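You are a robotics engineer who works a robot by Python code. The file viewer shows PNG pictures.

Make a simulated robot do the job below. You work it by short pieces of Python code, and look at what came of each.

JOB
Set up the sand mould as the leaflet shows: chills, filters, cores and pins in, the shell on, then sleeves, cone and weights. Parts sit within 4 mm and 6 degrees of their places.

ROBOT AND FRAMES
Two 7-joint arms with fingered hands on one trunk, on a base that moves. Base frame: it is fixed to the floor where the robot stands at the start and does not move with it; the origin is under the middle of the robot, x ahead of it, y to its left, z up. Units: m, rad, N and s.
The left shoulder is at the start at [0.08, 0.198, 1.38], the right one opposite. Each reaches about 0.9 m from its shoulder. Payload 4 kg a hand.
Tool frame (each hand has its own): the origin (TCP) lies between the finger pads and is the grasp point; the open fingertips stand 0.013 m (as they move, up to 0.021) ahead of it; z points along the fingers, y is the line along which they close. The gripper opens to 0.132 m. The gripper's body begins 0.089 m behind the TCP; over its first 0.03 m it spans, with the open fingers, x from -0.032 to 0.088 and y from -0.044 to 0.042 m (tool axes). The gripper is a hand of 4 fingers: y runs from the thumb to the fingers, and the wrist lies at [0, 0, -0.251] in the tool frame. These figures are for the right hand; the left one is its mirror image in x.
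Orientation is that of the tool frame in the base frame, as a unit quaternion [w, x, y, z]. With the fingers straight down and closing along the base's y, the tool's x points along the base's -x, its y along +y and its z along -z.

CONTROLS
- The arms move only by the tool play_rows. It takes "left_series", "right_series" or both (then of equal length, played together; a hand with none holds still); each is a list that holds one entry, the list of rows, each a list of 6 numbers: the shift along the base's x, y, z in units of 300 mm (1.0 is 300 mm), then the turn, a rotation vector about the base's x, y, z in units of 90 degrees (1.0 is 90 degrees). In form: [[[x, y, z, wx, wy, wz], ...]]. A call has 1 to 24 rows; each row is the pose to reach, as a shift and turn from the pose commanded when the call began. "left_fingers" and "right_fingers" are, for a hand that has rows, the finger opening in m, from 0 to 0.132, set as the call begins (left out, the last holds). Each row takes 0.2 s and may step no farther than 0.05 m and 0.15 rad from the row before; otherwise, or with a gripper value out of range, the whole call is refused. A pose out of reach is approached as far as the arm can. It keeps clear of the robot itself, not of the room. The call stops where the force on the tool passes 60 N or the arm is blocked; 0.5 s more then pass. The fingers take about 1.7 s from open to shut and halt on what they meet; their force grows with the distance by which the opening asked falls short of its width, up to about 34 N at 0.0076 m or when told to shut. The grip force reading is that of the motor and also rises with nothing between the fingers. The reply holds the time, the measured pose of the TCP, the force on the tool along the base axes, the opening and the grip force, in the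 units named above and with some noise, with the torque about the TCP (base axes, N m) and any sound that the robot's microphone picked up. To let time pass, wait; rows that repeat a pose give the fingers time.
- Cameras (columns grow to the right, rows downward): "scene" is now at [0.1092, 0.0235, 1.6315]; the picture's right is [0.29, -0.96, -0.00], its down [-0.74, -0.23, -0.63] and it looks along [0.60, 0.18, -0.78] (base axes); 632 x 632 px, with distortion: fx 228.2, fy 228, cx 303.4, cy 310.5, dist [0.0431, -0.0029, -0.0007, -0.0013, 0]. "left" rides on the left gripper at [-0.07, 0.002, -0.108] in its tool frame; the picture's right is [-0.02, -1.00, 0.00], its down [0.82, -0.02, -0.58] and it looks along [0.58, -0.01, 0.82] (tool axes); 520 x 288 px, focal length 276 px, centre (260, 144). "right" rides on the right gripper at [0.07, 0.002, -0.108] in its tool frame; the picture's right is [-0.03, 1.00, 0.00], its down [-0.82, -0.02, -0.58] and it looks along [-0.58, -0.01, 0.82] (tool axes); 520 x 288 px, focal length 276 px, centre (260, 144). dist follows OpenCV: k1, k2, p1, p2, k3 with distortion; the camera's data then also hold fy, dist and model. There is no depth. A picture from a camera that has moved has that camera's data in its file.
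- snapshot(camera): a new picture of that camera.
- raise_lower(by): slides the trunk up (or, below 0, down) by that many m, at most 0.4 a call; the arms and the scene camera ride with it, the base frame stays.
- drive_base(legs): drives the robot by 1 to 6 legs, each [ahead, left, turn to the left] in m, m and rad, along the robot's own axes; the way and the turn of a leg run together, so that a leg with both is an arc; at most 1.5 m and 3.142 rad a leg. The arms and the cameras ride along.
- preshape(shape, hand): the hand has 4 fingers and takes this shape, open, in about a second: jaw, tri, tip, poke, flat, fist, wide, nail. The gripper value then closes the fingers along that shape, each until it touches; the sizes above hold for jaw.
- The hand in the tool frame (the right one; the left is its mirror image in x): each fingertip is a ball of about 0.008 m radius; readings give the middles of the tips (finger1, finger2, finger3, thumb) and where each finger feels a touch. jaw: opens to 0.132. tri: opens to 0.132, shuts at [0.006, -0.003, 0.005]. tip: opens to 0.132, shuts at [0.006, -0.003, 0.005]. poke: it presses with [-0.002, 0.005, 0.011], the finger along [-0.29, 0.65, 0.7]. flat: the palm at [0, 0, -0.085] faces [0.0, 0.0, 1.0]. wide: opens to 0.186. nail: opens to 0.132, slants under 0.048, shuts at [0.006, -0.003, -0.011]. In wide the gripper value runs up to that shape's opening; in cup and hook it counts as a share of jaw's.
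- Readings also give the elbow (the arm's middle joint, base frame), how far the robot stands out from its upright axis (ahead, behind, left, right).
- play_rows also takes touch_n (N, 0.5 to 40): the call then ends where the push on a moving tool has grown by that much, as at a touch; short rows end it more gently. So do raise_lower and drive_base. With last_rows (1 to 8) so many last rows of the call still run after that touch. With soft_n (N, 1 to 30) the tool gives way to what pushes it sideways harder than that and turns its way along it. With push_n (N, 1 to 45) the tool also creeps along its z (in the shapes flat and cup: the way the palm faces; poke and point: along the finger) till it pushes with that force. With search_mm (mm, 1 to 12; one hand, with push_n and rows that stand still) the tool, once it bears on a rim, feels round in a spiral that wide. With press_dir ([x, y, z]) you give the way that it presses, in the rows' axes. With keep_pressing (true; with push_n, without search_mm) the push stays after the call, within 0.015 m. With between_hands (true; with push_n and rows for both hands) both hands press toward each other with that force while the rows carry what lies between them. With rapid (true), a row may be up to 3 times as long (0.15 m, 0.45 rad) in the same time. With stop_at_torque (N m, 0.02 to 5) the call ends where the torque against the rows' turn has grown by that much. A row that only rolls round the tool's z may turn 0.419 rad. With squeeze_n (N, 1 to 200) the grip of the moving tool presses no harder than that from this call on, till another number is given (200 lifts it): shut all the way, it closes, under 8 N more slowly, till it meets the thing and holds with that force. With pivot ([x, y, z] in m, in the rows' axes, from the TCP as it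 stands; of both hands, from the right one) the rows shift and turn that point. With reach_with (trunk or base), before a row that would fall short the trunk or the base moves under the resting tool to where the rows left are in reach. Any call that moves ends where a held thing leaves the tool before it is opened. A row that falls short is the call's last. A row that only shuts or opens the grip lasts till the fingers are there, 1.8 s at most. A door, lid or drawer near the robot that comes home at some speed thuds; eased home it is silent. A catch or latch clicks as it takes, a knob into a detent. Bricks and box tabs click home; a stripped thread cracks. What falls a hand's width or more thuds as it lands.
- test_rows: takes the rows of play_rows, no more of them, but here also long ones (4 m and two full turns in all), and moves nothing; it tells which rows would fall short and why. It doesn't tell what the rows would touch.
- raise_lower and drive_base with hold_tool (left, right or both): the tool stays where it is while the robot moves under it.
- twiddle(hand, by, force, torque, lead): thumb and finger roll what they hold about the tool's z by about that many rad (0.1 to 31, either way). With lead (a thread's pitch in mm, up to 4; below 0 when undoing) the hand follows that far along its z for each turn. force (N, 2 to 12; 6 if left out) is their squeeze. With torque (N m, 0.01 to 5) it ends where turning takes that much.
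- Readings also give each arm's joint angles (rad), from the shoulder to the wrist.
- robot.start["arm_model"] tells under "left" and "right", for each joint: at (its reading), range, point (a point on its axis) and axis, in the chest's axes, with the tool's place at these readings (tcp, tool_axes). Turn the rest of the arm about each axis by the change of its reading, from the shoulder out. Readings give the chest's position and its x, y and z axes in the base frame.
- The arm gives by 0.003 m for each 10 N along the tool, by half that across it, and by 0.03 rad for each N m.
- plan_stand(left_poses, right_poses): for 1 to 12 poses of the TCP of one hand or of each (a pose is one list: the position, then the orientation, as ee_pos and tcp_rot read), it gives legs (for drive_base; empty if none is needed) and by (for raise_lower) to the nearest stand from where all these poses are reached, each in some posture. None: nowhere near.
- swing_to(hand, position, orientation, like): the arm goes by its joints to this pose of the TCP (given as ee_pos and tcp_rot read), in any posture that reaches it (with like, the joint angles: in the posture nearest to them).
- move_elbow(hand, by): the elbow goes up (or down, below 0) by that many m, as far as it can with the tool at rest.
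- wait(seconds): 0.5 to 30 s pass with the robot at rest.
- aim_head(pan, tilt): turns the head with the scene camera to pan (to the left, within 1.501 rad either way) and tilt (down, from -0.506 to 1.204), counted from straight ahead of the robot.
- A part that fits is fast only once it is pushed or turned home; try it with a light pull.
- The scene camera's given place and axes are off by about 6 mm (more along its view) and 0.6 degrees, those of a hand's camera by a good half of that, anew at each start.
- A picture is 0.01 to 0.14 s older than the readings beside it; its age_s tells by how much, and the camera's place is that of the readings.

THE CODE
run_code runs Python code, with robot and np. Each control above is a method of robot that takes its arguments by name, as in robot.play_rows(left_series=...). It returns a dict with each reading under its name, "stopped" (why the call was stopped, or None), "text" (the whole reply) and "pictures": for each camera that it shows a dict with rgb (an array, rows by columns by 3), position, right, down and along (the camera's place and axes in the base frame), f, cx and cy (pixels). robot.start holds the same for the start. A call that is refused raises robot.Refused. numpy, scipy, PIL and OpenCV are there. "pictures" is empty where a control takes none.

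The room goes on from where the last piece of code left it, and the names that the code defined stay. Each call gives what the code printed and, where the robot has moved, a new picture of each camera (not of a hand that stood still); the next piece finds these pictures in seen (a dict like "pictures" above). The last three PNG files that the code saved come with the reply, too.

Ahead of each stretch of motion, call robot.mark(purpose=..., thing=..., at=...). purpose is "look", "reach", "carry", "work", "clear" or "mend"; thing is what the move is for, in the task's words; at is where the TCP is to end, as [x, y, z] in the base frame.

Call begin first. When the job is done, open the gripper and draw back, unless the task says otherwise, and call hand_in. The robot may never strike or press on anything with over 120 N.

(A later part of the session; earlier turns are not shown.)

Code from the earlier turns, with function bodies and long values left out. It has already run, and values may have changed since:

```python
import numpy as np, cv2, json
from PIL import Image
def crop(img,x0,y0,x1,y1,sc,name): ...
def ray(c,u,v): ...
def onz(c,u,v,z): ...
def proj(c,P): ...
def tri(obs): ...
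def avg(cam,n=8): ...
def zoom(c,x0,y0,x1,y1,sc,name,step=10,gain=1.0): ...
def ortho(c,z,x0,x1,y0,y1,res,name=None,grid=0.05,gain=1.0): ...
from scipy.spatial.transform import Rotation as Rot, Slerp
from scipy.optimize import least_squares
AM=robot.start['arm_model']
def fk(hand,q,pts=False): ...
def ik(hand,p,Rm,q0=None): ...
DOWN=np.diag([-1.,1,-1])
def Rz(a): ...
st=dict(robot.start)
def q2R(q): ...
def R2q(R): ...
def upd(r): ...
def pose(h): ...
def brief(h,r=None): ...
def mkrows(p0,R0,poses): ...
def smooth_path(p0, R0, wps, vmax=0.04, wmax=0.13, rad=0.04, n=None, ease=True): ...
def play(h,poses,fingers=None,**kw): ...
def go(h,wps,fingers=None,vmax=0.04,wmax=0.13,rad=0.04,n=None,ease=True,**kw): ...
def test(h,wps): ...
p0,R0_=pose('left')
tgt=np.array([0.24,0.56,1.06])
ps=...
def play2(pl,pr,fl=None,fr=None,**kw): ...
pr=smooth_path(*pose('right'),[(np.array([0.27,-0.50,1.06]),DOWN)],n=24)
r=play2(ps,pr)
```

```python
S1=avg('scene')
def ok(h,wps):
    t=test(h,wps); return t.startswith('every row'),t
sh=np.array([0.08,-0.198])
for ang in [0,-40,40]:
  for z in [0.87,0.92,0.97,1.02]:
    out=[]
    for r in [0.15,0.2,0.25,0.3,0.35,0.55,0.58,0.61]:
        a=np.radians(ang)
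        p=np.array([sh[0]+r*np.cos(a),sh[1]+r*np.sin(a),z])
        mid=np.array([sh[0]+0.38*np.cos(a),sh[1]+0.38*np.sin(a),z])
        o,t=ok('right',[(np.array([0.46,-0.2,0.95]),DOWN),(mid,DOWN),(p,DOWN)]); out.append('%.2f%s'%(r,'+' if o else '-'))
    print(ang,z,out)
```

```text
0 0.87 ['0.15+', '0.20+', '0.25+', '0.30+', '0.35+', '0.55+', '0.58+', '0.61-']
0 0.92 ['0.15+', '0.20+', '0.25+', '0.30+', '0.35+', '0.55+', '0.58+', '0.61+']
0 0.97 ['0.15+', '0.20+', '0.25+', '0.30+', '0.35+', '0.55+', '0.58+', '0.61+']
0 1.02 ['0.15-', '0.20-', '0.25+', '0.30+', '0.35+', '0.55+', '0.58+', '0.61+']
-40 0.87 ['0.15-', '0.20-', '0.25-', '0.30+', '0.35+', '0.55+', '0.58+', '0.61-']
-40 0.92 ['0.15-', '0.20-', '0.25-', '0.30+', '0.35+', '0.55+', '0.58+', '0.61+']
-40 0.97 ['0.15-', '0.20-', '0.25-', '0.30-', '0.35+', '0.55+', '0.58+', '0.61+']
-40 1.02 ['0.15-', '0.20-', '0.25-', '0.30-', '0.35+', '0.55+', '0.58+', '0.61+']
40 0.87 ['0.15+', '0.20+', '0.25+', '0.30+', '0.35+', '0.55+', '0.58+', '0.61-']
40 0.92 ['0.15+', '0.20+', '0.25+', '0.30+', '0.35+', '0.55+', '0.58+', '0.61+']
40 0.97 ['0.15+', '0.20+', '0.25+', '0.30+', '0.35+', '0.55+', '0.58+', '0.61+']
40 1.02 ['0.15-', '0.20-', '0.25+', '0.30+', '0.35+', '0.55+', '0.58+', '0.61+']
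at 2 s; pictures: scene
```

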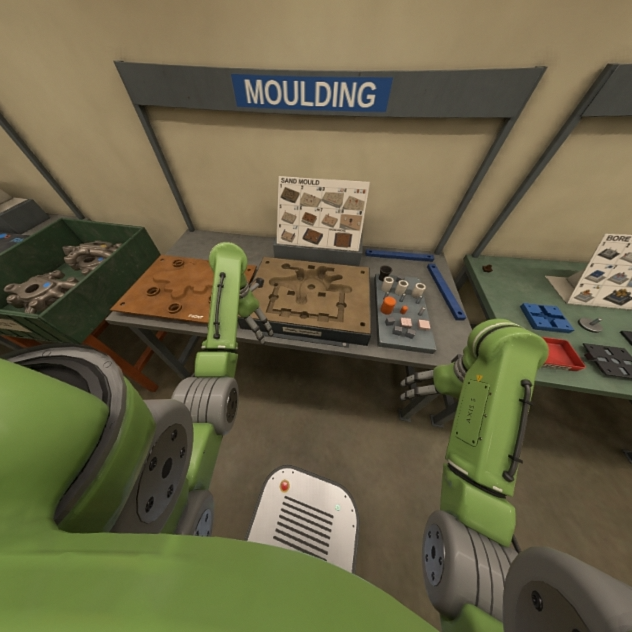

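```python
T={'chillBL':(0.985,0.122,0.9),'chillBR':(0.983,0.024,0.9),'chillFR':(0.808,0.049,0.9),'chillFL':(0.795,0.184,0.9),'filtR':(0.684,0.026,0.9),'filtL':(0.684,0.19,0.9),'score':(0.833,0.262,0.92),
'pinFR':(0.674,-0.131,0.93),'pinBR':(0.989,-0.129,0.93),'pinBL':(0.985,0.333,0.93),'pinFL':(0.67,0.333,0.93),'slR':(0.761,-0.04,0.95),'slB':(0.968,0.245,0.95),'slL':(0.762,0.25,0.95),'cone':(0.681,0.105,0.95),
'tchill':(0.70,-0.29,0.87),'tchill2':(0.73,-0.25,0.87),'tcone':(0.98,-0.25,0.9),'tsl':(0.89,-0.375,0.9)}
for su,sv in [(0.40,0.10),(0.39,0.08),(0.40,0.06)]:
    out=[]
    for k,(u,v,z) in T.items():
        p=np.array([u-su,v-sv,z]); s=''
        for dz in (0,0.07):
            o,t=ok('right',[(np.array([0.46,-0.2,0.97]),DOWN),(p+[0,0,0.04],DOWN),(p+[0,0,dz],DOWN)]); s+='+' if o else '-'
        out.append(k+s)
    print(su,sv,out)
for p in [(0.33,-0.46,1.04),(0.30,-0.48,1.03),(0.32,-0.45,1.02)]:
    print(p,ok('right',smooth_path(*pose('right'),[(np.array([0.41,-0.35,1.03]),DOWN),(np.array(p),DOWN)],n=21,rad=0.2))[1][:150])
zoom(S1,240,250,380,350,9,'a.png')
```

```text
0.4 0.1 ['chillBL++', 'chillBR++', 'chillFR++', 'chillFL++', 'filtR++', 'filtL++', 'score++', 'pinFR--', 'pinBR++', 'pinBL--', 'pinFL--', 'slR++', 'slB++', 'slL++', 'cone++', 'tchill++', 'tchill2++', 'tcone++', 'tsl++']
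0.39 0.08 ['chillBL++', 'chillBR++', 'chillFR++', 'chillFL++', 'filtR++', 'filtL++', 'score++', 'pinFR++', 'pinBR++', 'pinBL--', 'pinFL--', 'slR++', 'slB++', 'slL++', 'cone++', 'tchill++', 'tchill2++', 'tcone++', 'tsl++']
0.4 0.06 ['chillBL++', 'chillBR++', 'chillFR++', 'chillFL++', 'filtR++', 'filtL++', 'score++', 'pinFR++', 'pinBR++', 'pinBL--', 'pinFL--', 'slR++', 'slB++', 'slL++', 'cone++', 'tchill++', 'tchill2++', 'tcone++', 'tsl++']
(0.33, -0.46, 1.04) right hand would fall short: row 1, 2, 3, 4, 5, 6, 7, 8, 9, 10, 11, 12, 13, 14, 15, 16, 17, 18, 19, 20, 21 (row 1: the arm would meet the robot's body
(0.3, -0.48, 1.03) right hand would fall short: row 1, 2, 3, 4, 5, 6, 7, 8, 9, 10, 11, 12, 13, 14, 15, 16, 17, 18, 19, 20, 21 (row 1: the arm would meet the robot's body
(0.32, -0.45, 1.02) right hand would fall short: row 1, 2, 3, 4, 5, 6, 7, 8, 9, 10, 11, 12, 13, 14, 15, 16, 17, 18, 19, 20, 21 (row 1: the arm would meet the robot's body
at 2 s; pictures: scene, a.png
```

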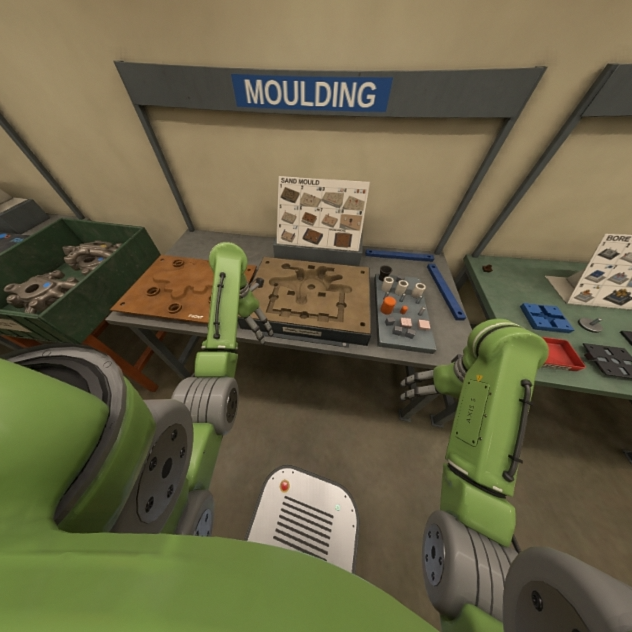

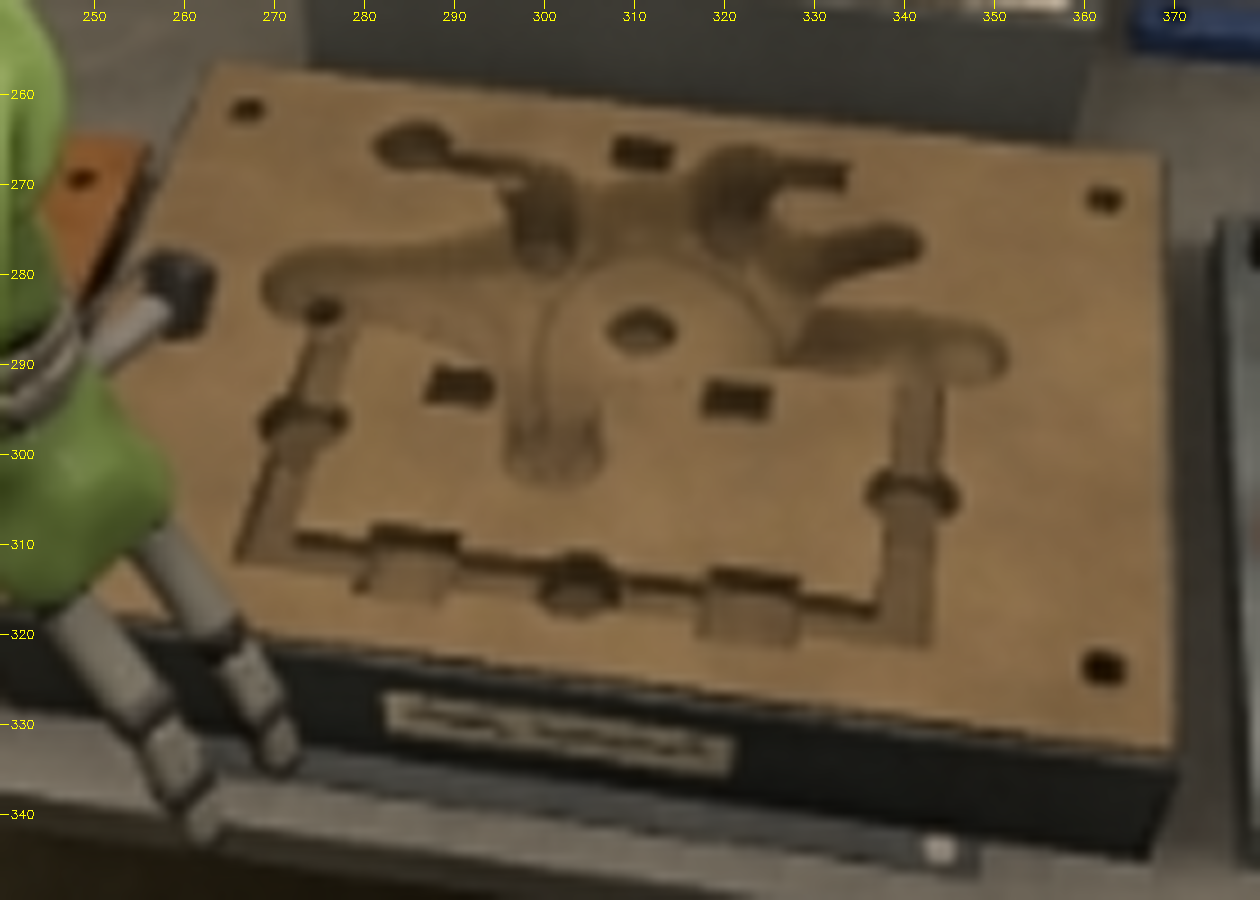

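```python
for mid,p in [((0.47,-0.33,1.02),(0.33,-0.47,1.02)),((0.46,-0.33,1.02),(0.35,-0.46,1.03)),((0.50,-0.30,1.02),(0.35,-0.46,1.03))]:
    print(p,ok('right',smooth_path(*pose('right'),[(np.array(mid),DOWN),(np.array(p),DOWN)],n=21,rad=0.1))[1][:250])
print(ok('right',[pose('right')])[1])
pl=smooth_path(*pose('left'),[(np.array([0.41,0.46,1.05]),Rz(-np.pi/2*0.98)@DOWN),(tgt,Rz(-np.pi*0.98)@DOWN)],wmax=0.14,rad=0.2)
print(len(pl),ok('left',pl))
```

```text
(0.33, -0.47, 1.02) right hand would fall short: row 1, 2, 3, 4, 5, 6, 7, 8, 9, 10, 11, 12, 13, 14, 15, 16, 17, 18, 19, 20, 21 (row 1: the arm would meet the robot's body; short by 0.008 m and 0.0 rad; another posture of the arm reaches the last pose; with reach_with th
(0.35, -0.46, 1.03) right hand would fall short: row 1, 2, 3, 4, 5, 6, 7, 8, 9, 10, 11, 12, 13, 14, 15, 16, 17, 18, 19, 20, 21 (row 1: the arm would meet the robot's body; short by 0.007 m and 0.0 rad; another posture of the arm reaches the last pose; with reach_with th
(0.35, -0.46, 1.03) right hand would fall short: row 1, 2, 3, 4, 5, 6, 7, 8, 9, 10, 11, 12, 13, 14, 15, 16, 17, 18, 19, 20, 21 (row 1: the arm would meet the robot's body; short by 0.009 m and 0.0 rad; another posture of the arm reaches the last pose; with reach_with th
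every row is in reach
right fingertips at the last pose, as now bent (base frame): [[0.378, -0.16, 1.037], [0.414, -0.16, 1.037], [0.414, -0.308, 1.037], [0.378, -0.308, 1.037]]
22 (True, 'every row is in reach\nleft fingertips at the last pose, as now bent (base frame): [[0.228, 0.484, 1.055], [0.264, 0.486, 1.055], [0.255, 0.634, 1.055], [0.219, 0.632, 1.055]]')
at 2 s; pictures: scene
```

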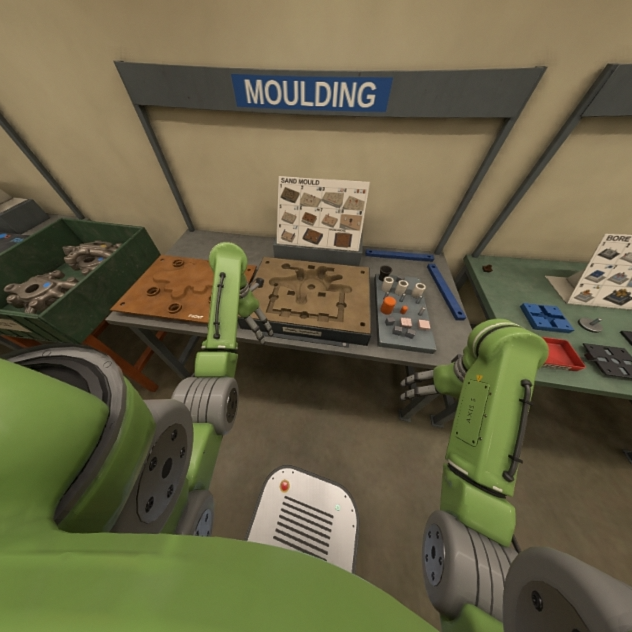

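```python
for w in [[(0.47,-0.225,1.02),(0.45,-0.38,1.02),(0.35,-0.46,1.03)],[(0.47,-0.20,1.0),(0.46,-0.38,1.01),(0.35,-0.46,1.03)],[(0.44,-0.234,1.02),(0.44,-0.38,1.02),(0.33,-0.46,1.02)]]:
    pr=smooth_path(*pose('right'),[(np.array(a),DOWN) for a in w],n=22,rad=0.04)
    print(ok('right',pr)[1][:250])
    p0,R0=pose('right')
for d in [(0.02,0,0),(0,0,-0.02),(0.02,0,-0.02),(0.02,0.01,0),(0.04,-0.01,0)]:
    print(d,ok('right',[(p0+d,R0)])[1][:150])
```

```text
every row is in reach
right fingertips at the last pose, as now bent (base frame): [[0.333, -0.386, 1.025], [0.369, -0.386, 1.025], [0.368, -0.534, 1.025], [0.332, -0.534, 1.025]]
every row is in reach
right fingertips at the last pose, as now bent (base frame): [[0.333, -0.386, 1.025], [0.369, -0.386, 1.025], [0.368, -0.534, 1.025], [0.332, -0.534, 1.025]]
every row is in reach
right fingertips at the last pose, as now bent (base frame): [[0.313, -0.386, 1.015], [0.349, -0.386, 1.015], [0.348, -0.534, 1.015], [0.312, -0.534, 1.015]]
(0.02, 0, 0) every row is in reach
right fingertips at the last pose, as now bent (base frame): [[0.398, -0.16, 1.037], [0.434, -0.16, 1.037], [0.434, -0.308, 1.03
(0, 0, -0.02) every row is in reach
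right fingertips at the last pose, as now bent (base frame): [[0.378, -0.16, 1.017], [0.414, -0.16, 1.017], [0.414, -0.308, 1.01
(0.02, 0, -0.02) every row is in reach
right fingertips at the last pose, as now bent (base frame): [[0.398, -0.16, 1.017], [0.434, -0.16, 1.017], [0.434, -0.308, 1.01
(0.02, 0.01, 0) every row is in reach
right fingertips at the last pose, as now bent (base frame): [[0.398, -0.15, 1.037], [0.434, -0.15, 1.037], [0.434, -0.298, 1.03
(0.04, -0.01, 0) every row is in reach
right fingertips at the last pose, as now bent (base frame): [[0.418, -0.17, 1.037], [0.454, -0.17, 1.037], [0.454, -0.318, 1.03
at 2 s; pictures: scene
```

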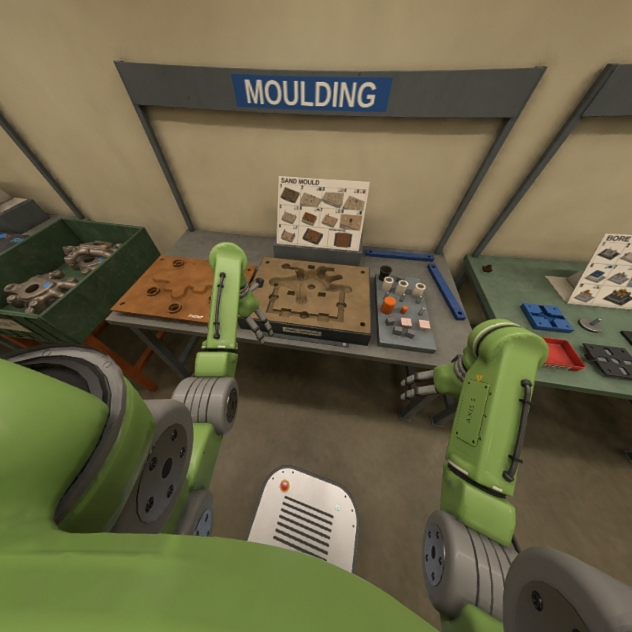

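```python
pr=smooth_path(*pose('right'),[(np.array(a),DOWN) for a in [(0.44,-0.234,1.02),(0.43,-0.37,1.02),(0.34,-0.44,1.02)]],n=22,rad=0.04)
assert ok('right',pr)[0] and ok('left',pl)[0]
robot.mark(purpose='reach',thing='chills on the tray',at=[0.34,-0.44,1.02])
r=play2(pl,pr); brief('left'); brief('right'); print(st['left_joint angles'],st['right_joint angles'])
S2=avg('scene'); L2=avg('left'); R2=avg('right')
TH=0.126
def B2W(u,v,z=0): return np.array([u*np.cos(TH)-v*np.sin(TH),u*np.sin(TH)+v*np.cos(TH),z])
def W2B(p): return np.array([p[0]*np.cos(TH)+p[1]*np.sin(TH),-p[0]*np.sin(TH)+p[1]*np.cos(TH),p[2]])
def leg_to(x,y,h):
    x0,y0,h0=st['robot x, y, heading']; dh=h-h0; d=np.array([x-x0,y-y0,0])
    a=Rz(-(h0+dh/2))@d/np.sinc(dh/2/np.pi); return [float(a[0]),float(a[1]),float(dh)]
g=B2W(0.39,0.08); lg=leg_to(g[0],g[1],TH); print(lg)
zoom(S2,100,230,380,370,5,'a.png')
```

```text
left t 6.7 p [0.2405 0.5595 1.0617] z [ 0.  0. -1.] yaw -176.7 F [0.3, 0.7, -1.1] T [0.03, 0.0, 0.0] w 0.1319 gf 0.0 stop None
right t 6.7 p [ 0.3398 -0.4398  1.0205] z [-0.002 -0.002 -1.   ] yaw 0.1 F [0.8, -0.2, 0.4] T [0.02, 0.0, 0.0] w 0.1322 gf 0.1 stop None
[1.155, -0.367, 1.585, 0.848, 1.312, -2.88, -1.354] [0.752, -0.59, 1.536, 1.072, 1.979, 2.716, -0.344]
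[0.3848299295270682, 0.10607447482890445, 0.123]
at 7 s; pictures: scene, right, left, a.png
```

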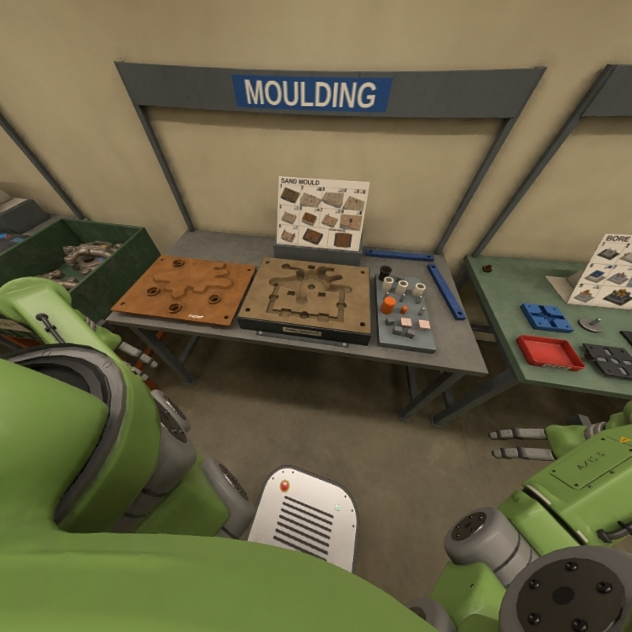

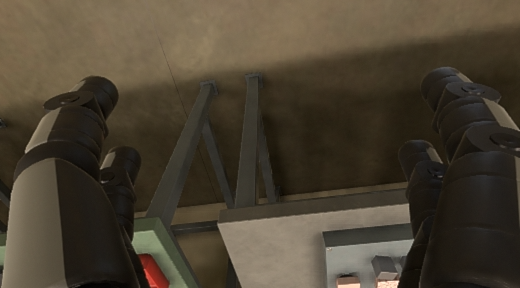

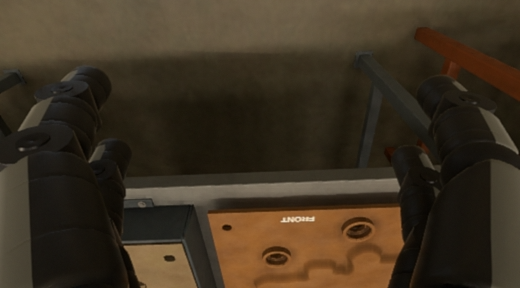

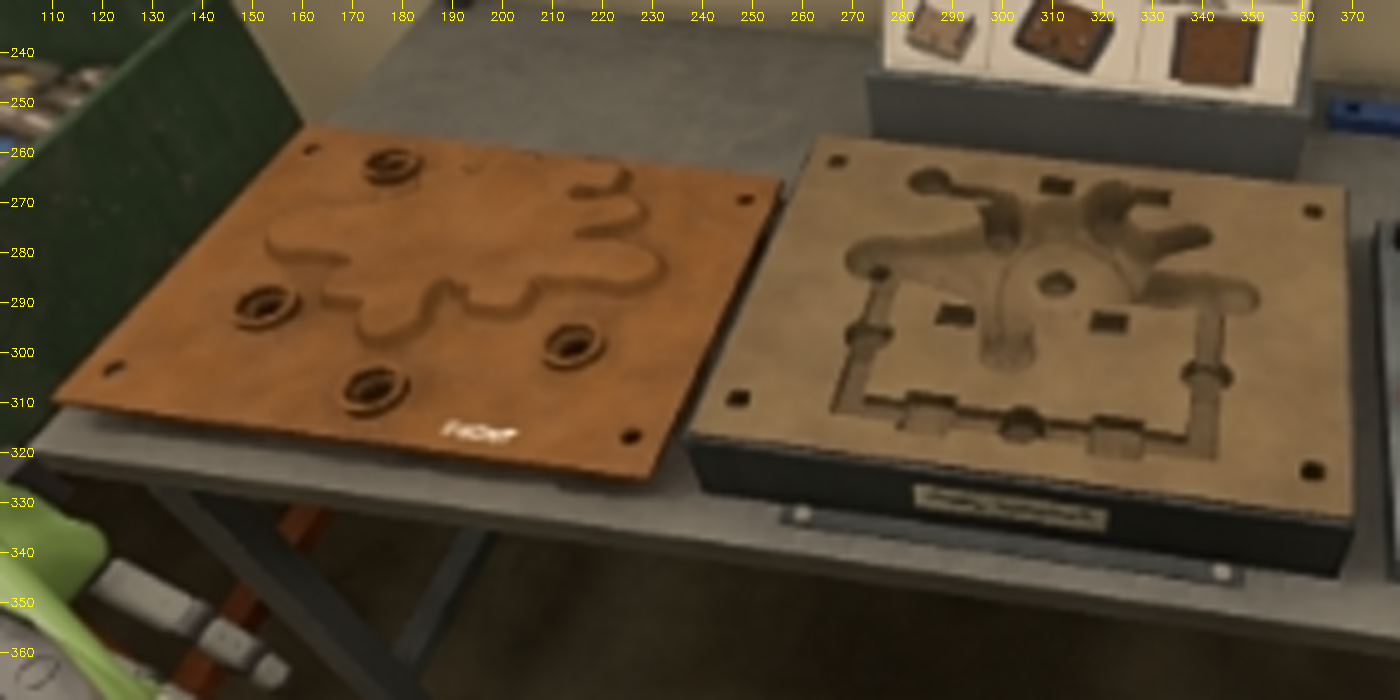

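```python
robot.mark(purpose='reach',thing='chills on the tray',at=[float(x) for x in B2W(0.73,-0.36,1.02)])
r=upd(robot.drive_base(legs=[lg])); print(r['text'])
S3=avg('scene'); L3=avg('left'); R3=avg('right')
```

```text
t: 10.0
left_ee_pos: [0.5493, 0.7135, 1.0611]
left_tcp_rot: [0.0, 0.996, 0.092, -0.002]
left_force: [-0.2, 0.4, -1.1]
left_ft_torque: [0.01, -0.01, 0.01]
left_gripper_width: 0.1319
left_finger_force: 0.2
left_shape: jaw
left_fingertips: [[-0.0184, 0.0737, 0.0048], [0.0181, 0.0738, 0.0053], [0.0179, -0.0741, 0.0052], [-0.0178, -0.074, 0.0051]]
left_joint angles: [1.154, -0.367, 1.585, 0.848, 1.312, -2.88, -1.353]
left_elbow: [0.4658, 0.4401, 1.2007]
right_ee_pos: [0.7697, -0.2645, 1.021]
right_tcp_rot: [-0.002, -0.062, 0.998, 0.001]
right_force: [0.0, 0.4, 0.5]
right_ft_torque: [0.01, 0.03, 0.02]
right_gripper_width: 0.1322
right_finger_force: 0.1
right_shape: jaw
right_fingertips: [[0.0177, 0.0741, 0.0043], [-0.018, 0.0741, 0.0048], [-0.0182, -0.075, 0.0049], [0.0181, -0.0739, 0.0049]]
right_joint angles: [0.75, -0.59, 1.538, 1.07, 1.977, 2.717, -0.344]
right_elbow: [0.5326, -0.0924, 1.1735]
trunk travel left (down, up): [-0.79, 0.05]
robot x, y, heading: [0.3799, 0.1271, 0.122]
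stands out: [0.399, 0.275, 0.645, 0.522]
chest position: [0.3795, 0.13, 1.3806]
chest axes: [[0.9924, 0.1232, -0.0019], [-0.1232, 0.9924, -0.0006], [0.0018, 0.0008, 1.0]]
head pan, tilt: [0.295, 0.887]
at 10 s; pictures: scene, right, left
```

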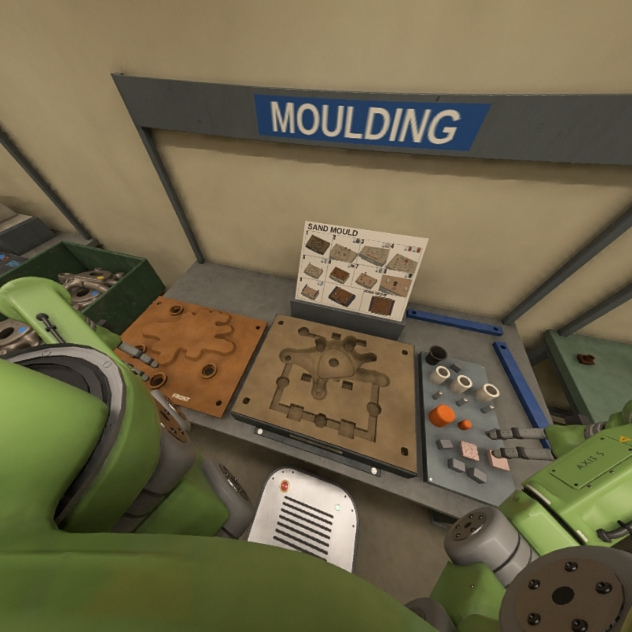

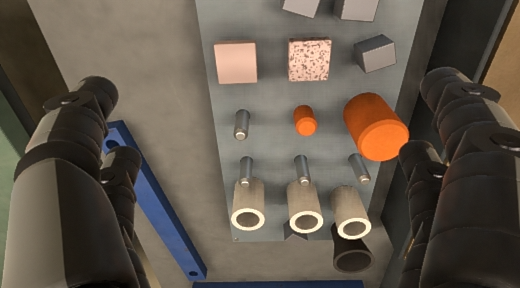

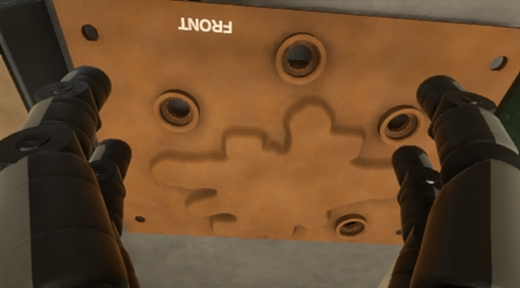

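```python
S3=avg('scene',24)
def rectify(c,quad,W,H,name,gain=1.25):
    M=cv2.getPerspectiveTransform(np.float32([[0,0],[W,0],[W,H],[0,H]]),np.float32(quad))
    o=cv2.warpPerspective(c['f32'],M,(W,H),flags=cv2.INTER_LANCZOS4|cv2.WARP_INVERSE_MAP)
    o=np.clip(o*gain,0,255).astype(np.uint8); Image.fromarray(o).save(name); return o
rectify(S3,[[305,221],[429,238],[403,321],[295,298]],1500,1100,'a.png')
zoom(R3,180,0,420,288,4,'b.png')
zoom(S3,225,305,430,485,6,'c.png');
```

```text
at 10 s; pictures: a.png, b.png, c.png
```

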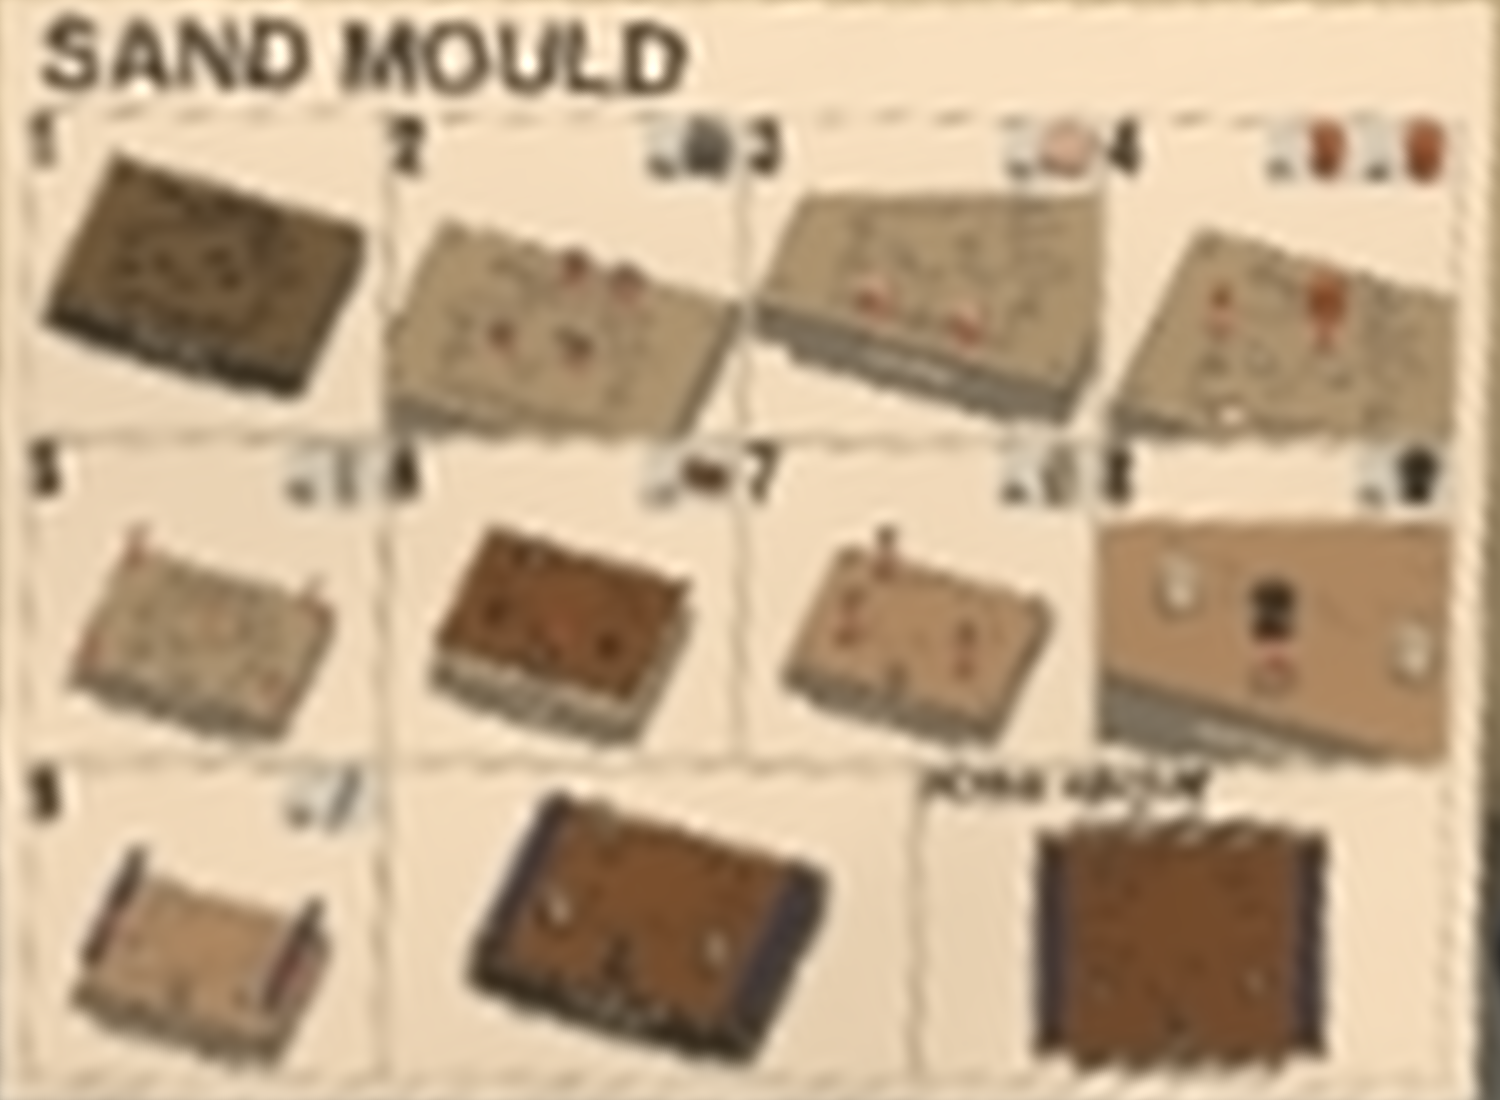

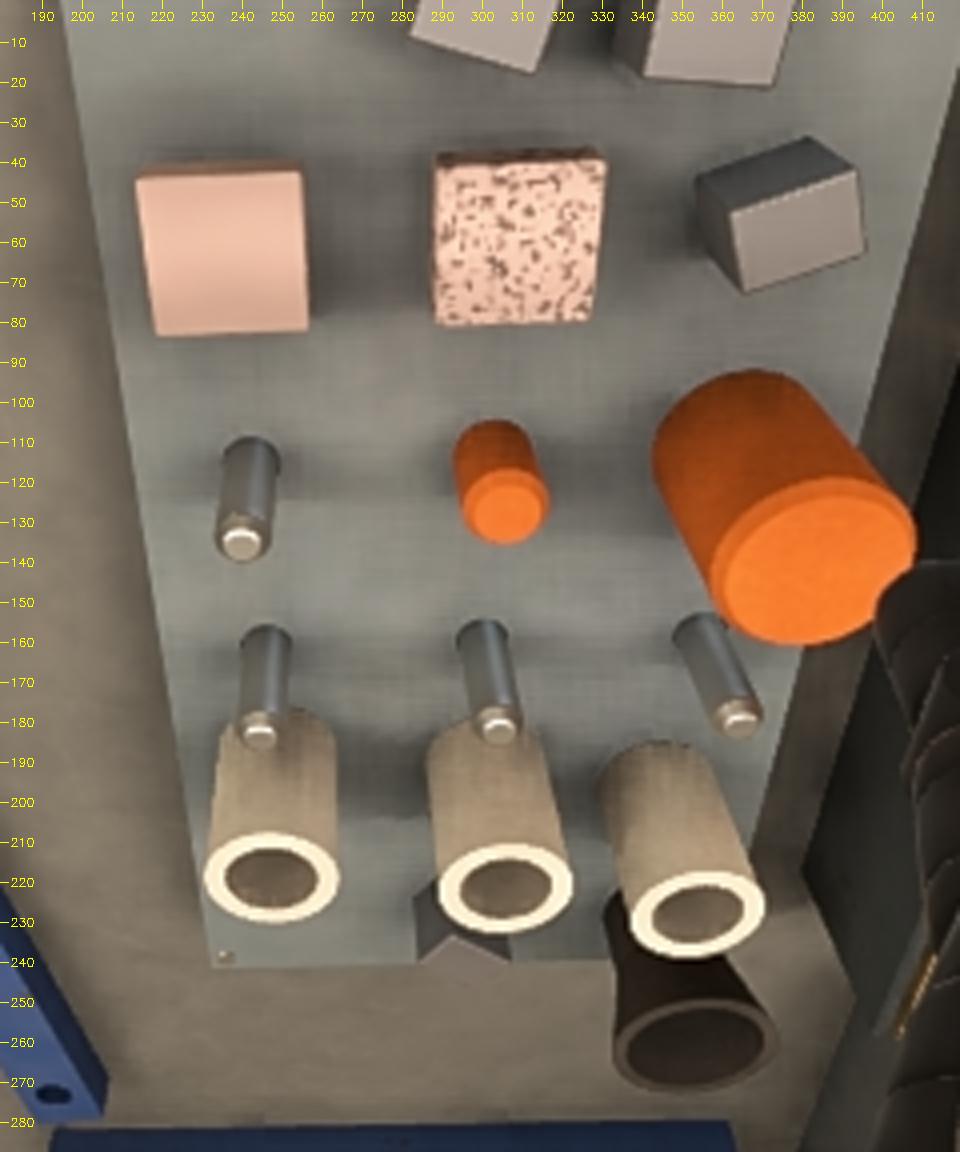

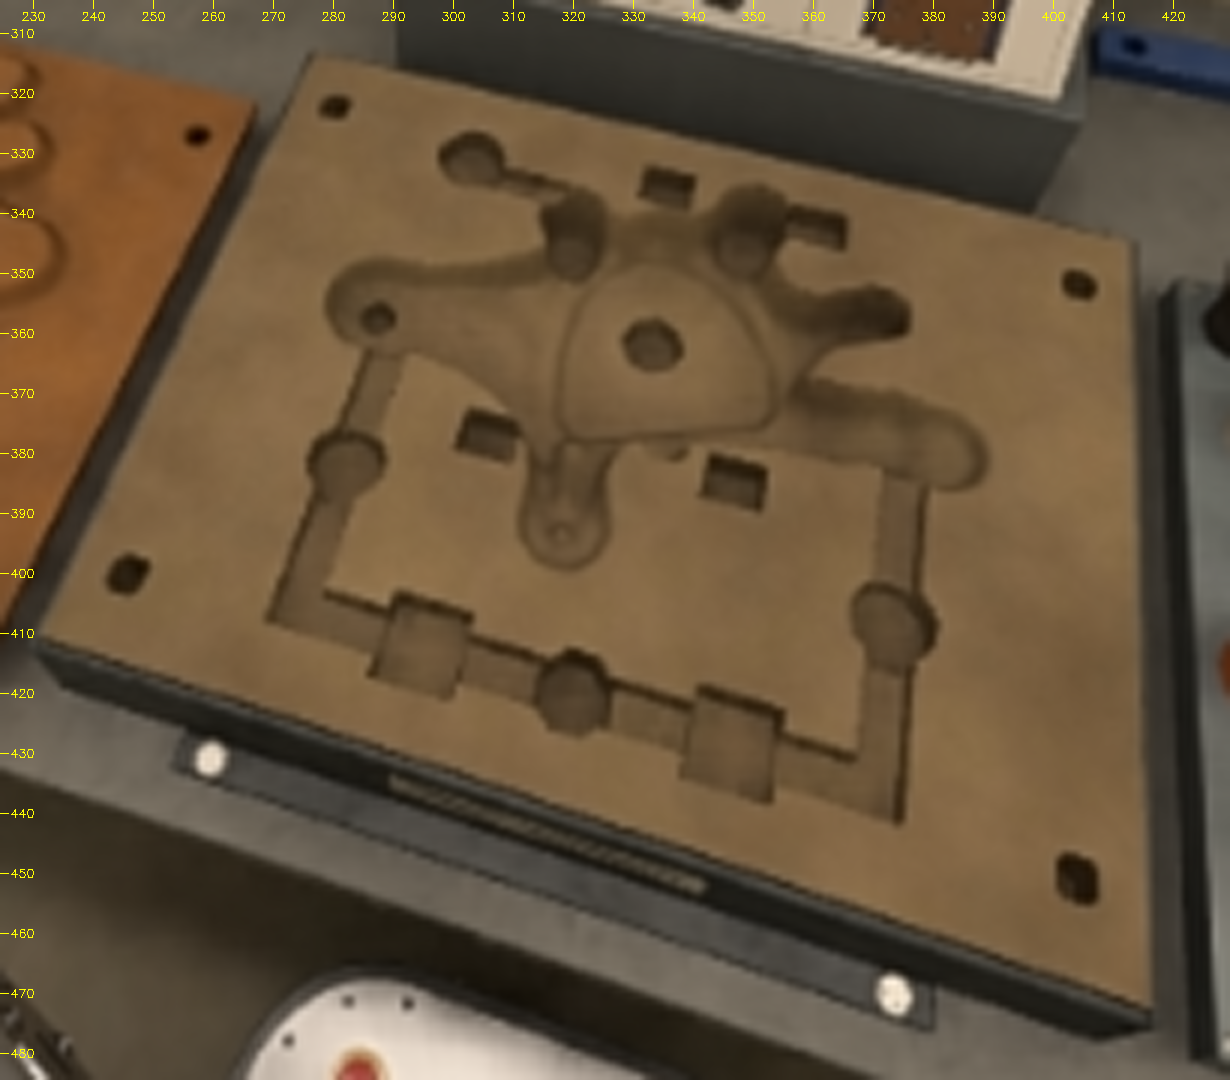

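```python
LC=[]
for a,b in [((278.2,175.6),(305,221)),((369.5,181.4),(429,238)),((358.2,250.4),(401.5,321)),((276.5,243),(295,298))]:
    P,e=tri([(S2,*a),(S3,*b)]); LC.append(P); print(W2B(P),e)
LC=np.array(LC)
def headcam(pan,tilt):
    c=dict(S3); Rm=Rz(pan+0.122)@Rot.from_rotvec([0,tilt,0]).as_matrix()
    c['along']=Rm[:,0]; c['right']=-Rm[:,1]; c['down']=-Rm[:,2]; return c
print(S3['position'],S3['along'],headcam(0.295,0.887)['along'])
res=[]
for pan in np.arange(-1.5,1.51,0.1):
    for tilt in np.arange(-0.3,1.21,0.05):
        uv=proj(headcam(pan,tilt),LC)
        if (uv>12).all() and (uv<620).all(): res.append((cv2.contourArea(np.float32(uv)),round(pan,2),round(tilt,2)))
res.sort(reverse=True); print(res[:8], cv2.contourArea(np.float32(proj(S3,LC))))
print([r for r in res if r[2]>1.1][:5])
```

```text
[1.2481 0.323  1.1889] [array([0., 0.]), array([-0.,  0.])]
[ 1.2584 -0.0989  1.1884] [array([ 0.3, -0.3]), array([-0.6,  0.3])]
[ 1.1031 -0.1012  0.9304] [array([ 0.3, -0.1]), array([-0.5,  0.1])]
[1.109  0.324  0.9198] [array([-0.1,  0. ]), array([0.1, 0. ])]
[0.4837 0.1663 1.6319] [ 0.5759  0.2561 -0.7764] [ 0.5776  0.2559 -0.7752]
[(26857.455991757568, np.float64(0.7), np.float64(0.25)), (25820.531121634413, np.float64(-0.6), np.float64(0.2)), (24971.772470276803, np.float64(0.8), np.float64(0.4)), (23934.34432494454, np.float64(0.6), np.float64(0.2)), (23826.517059989274, np.float64(0.7), np.float64(0.3)), (23675.05493421713, np.float64(-0.5), np.float64(0.15)), (23226.36748363613, np.float64(-0.7), np.float64(0.35)), (22792.84005562478, np.float64(-0.6), np.float64(0.25))] 9541.231120394077
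[(19201.307058005594, np.float64(0.8), np.float64(1.2)), (18240.463096406136, np.float64(-0.7), np.float64(1.2)), (18137.044409035938, np.float64(0.8), np.float64(1.15)), (17601.104788019788, np.float64(0.7), np.float64(1.2)), (17106.81145798997, np.float64(-0.7), np.float64(1.15))]
at 10 s; pictures: none, as the robot has not moved
```

```python
robot.mark(purpose='look',thing='leaflet and tray',at=[float(x) for x in pose('right')[0]])
r=upd(robot.aim_head(pan=-0.7,tilt=1.19))
S4=avg('scene',24)
uv=proj(S4,LC); print(uv)
rectify(S4,uv,1500,1100,'a.png');
```

```text
[[-20.6892 206.7551]
 [155.8329 131.2902]
 [221.2162 232.5931]
 [107.2239 300.7385]]
at 12 s; pictures: scene, a.png
```

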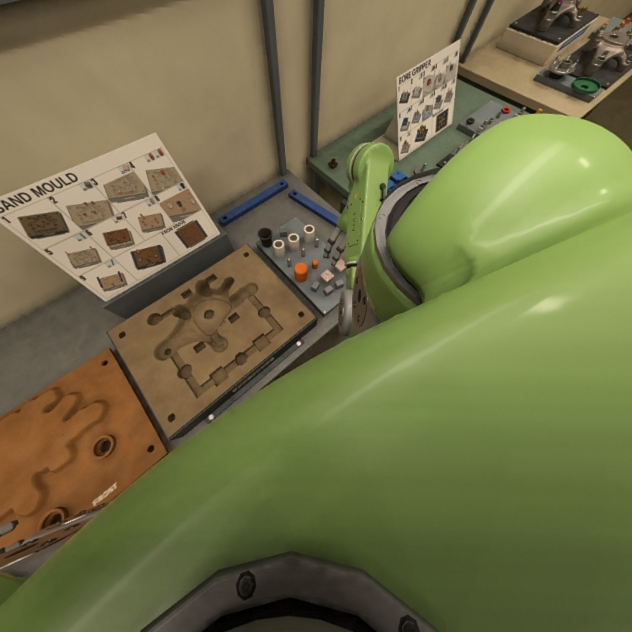

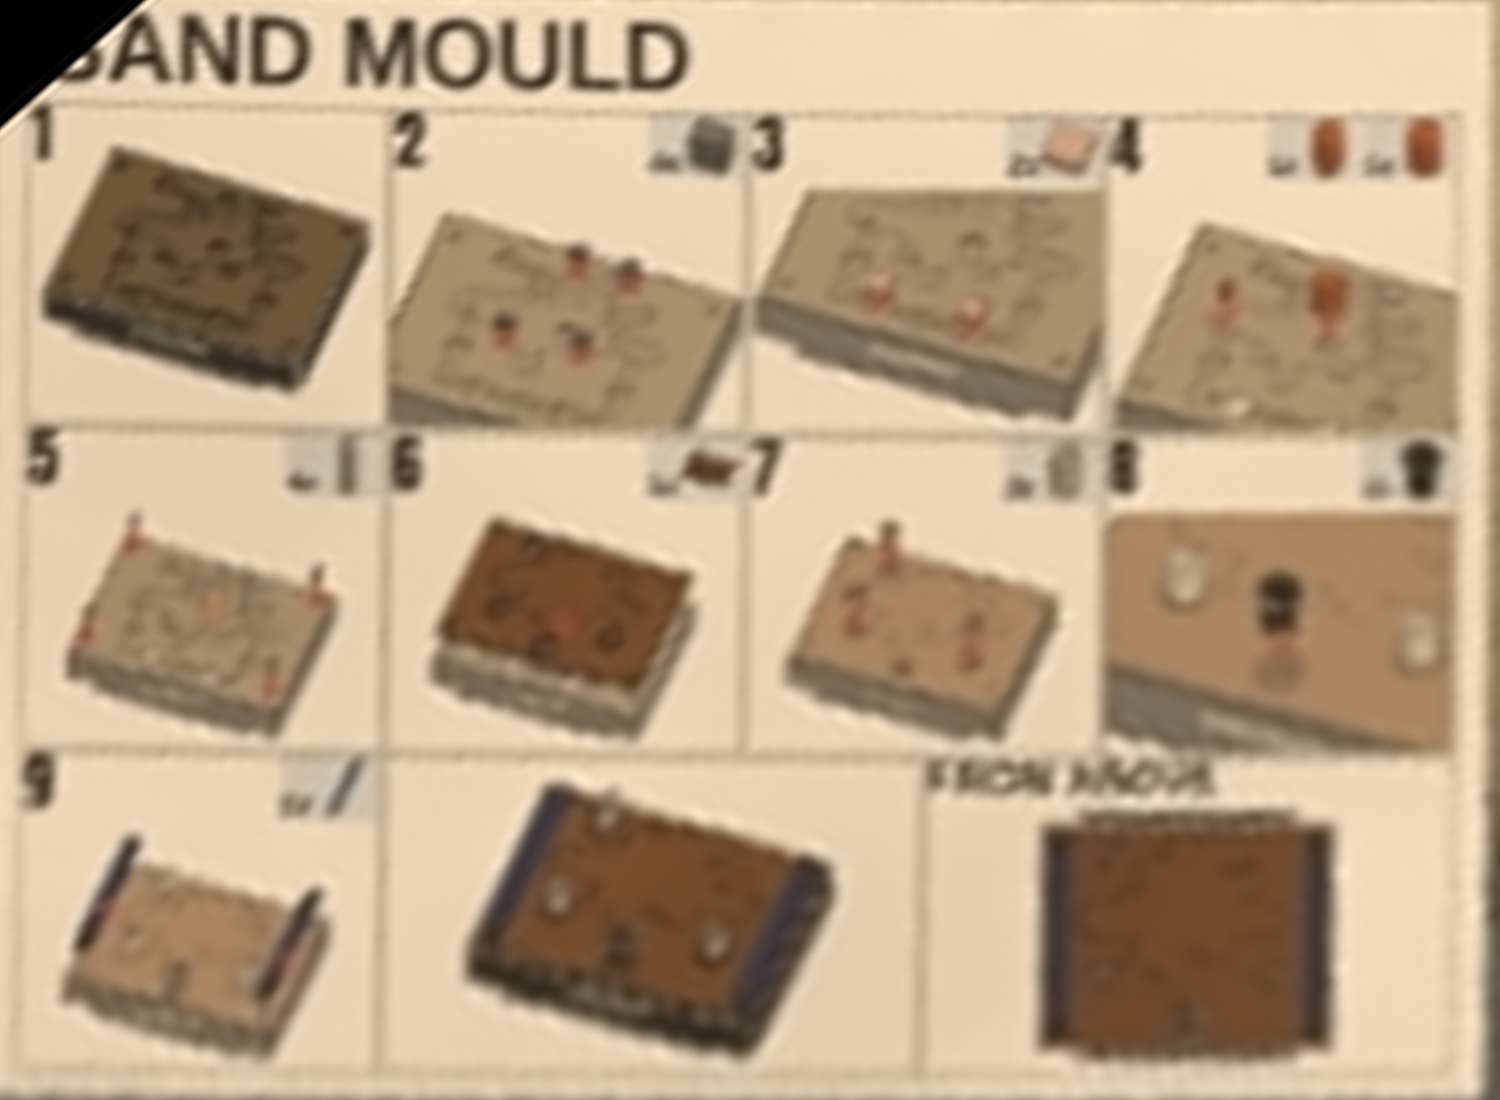

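```python
def orthoB(c,z,u0,u1,v0,v1,res,name=None,grid=0.05,gain=1.0,lines=False):
    us=u1-np.arange(int((u1-u0)/res))*res; vs=v1-np.arange(int((v1-v0)/res))*res
    V,U=np.meshgrid(vs,us)
    X=U*np.cos(TH)-V*np.sin(TH); Y=U*np.sin(TH)+V*np.cos(TH)
    P=np.stack([X.ravel(),Y.ravel(),np.full(X.size,z)],1)
    uv=proj(c,P).astype(np.float32)
    uv[((P-c['position'])@np.array(c['along']))<=0.01]=-100
    img=c['f32'] if 'f32' in c else c['rgb'].astype(np.float32)
    o=cv2.remap(img,uv[:,0].reshape(X.shape),uv[:,1].reshape(X.shape),cv2.INTER_CUBIC)
    o=np.clip(o*gain,0,255).astype(np.uint8).copy()
    if grid:
        ov=o.copy()
        for x in np.arange(np.ceil(u0/grid)*grid,u1,grid):
            r=int(round((u1-x)/res)); cv2.line(ov,(0,r),(o.shape[1] if lines else 10,r),(255,255,0),1); cv2.putText(o,'%.3f'%x,(12,r+4),0,0.4,(255,255,0),1);cv2.putText(ov,'%.3f'%x,(12,r+4),0,0.4,(255,255,0),1)
        for y in np.arange(np.ceil(v0/grid)*grid,v1,grid):
            r=int(round((v1-y)/res)); cv2.line(ov,(r,0),(r,o.shape[0] if lines else 10),(255,255,0),1); cv2.putText(o,'%.3f'%y,(r-18,22),0,0.4,(255,255,0),1);cv2.putText(ov,'%.3f'%y,(r-18,22),0,0.4,(255,255,0),1)
        o=cv2.addWeighted(o,0.7,ov,0.3,0) if lines else ov
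    if name: Image.fromarray(o).save(name)
    return o
def blob(c,u,v,r=5,dark=True):
    g=c['f32'].sum(2); x0,y0=int(round(u)),int(round(v))
    w=g[y0-r:y0+r+1,x0-r:x0+r+1]; bg=np.median(np.r_[w[0],w[-1],w[:,0],w[:,-1]])
    m=np.clip((bg-w) if dark else (w-bg),0,None); m=np.clip(m-0.25*m.max(),0,None); m=np.minimum(m,0.5*m.max())
    yy,xx=np.mgrid[-r:r+1,-r:r+1]
    return x0+(m*xx).sum()/m.sum(),y0+(m*yy).sum()/m.sum()
H={'FR':[(S2,362,323.7),(S3,404,451),(S4,301,315)],'BR':[(S2,362,271.5),(S3,404.3,352),(S4,247,254)],'BL':[(S2,267,261.7),(S3,280.3,322),(S4,123,335)],'FL':[(S2,247,309),(S3,245.7,400),(S4,171,417)]}
for k,o in H.items():
    o2=[(c,*blob(c,u,v,5)) for c,u,v in o]; P,e=tri(o2); print(k,W2B(P),e)
orthoB(S3,0.893,0.58,1.08,-0.2,0.42,0.0005,'a.png',gain=1.3,lines=True)
orthoB(S4,0.893,0.58,1.08,-0.2,0.42,0.0005,'b.png',gain=1.3,lines=True)
zoom(S3,410,330,530,510,7,'c.png');
```

```text
FR [ 0.6828 -0.1318  0.8831] [array([-0.1, -0.1]), array([-0.8, -0.8]), array([ 0.9, -0. ])]
BR [ 1.0069 -0.1313  0.8768] [array([-0.1, -0.1]), array([-0.4, -0.3]), array([0.7, 0. ])]
BL [0.9995 0.3518 0.8811] [array([-0.4, -0.2]), array([ 0.1, -0.3]), array([1.3, 0. ])]
FL [0.6788 0.3496 0.8837] [array([-0.2, -0.2]), array([-0.2, -0.6]), array([ 1.2, -0.1])]
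at 12 s; pictures: a.png, b.png, c.png
```

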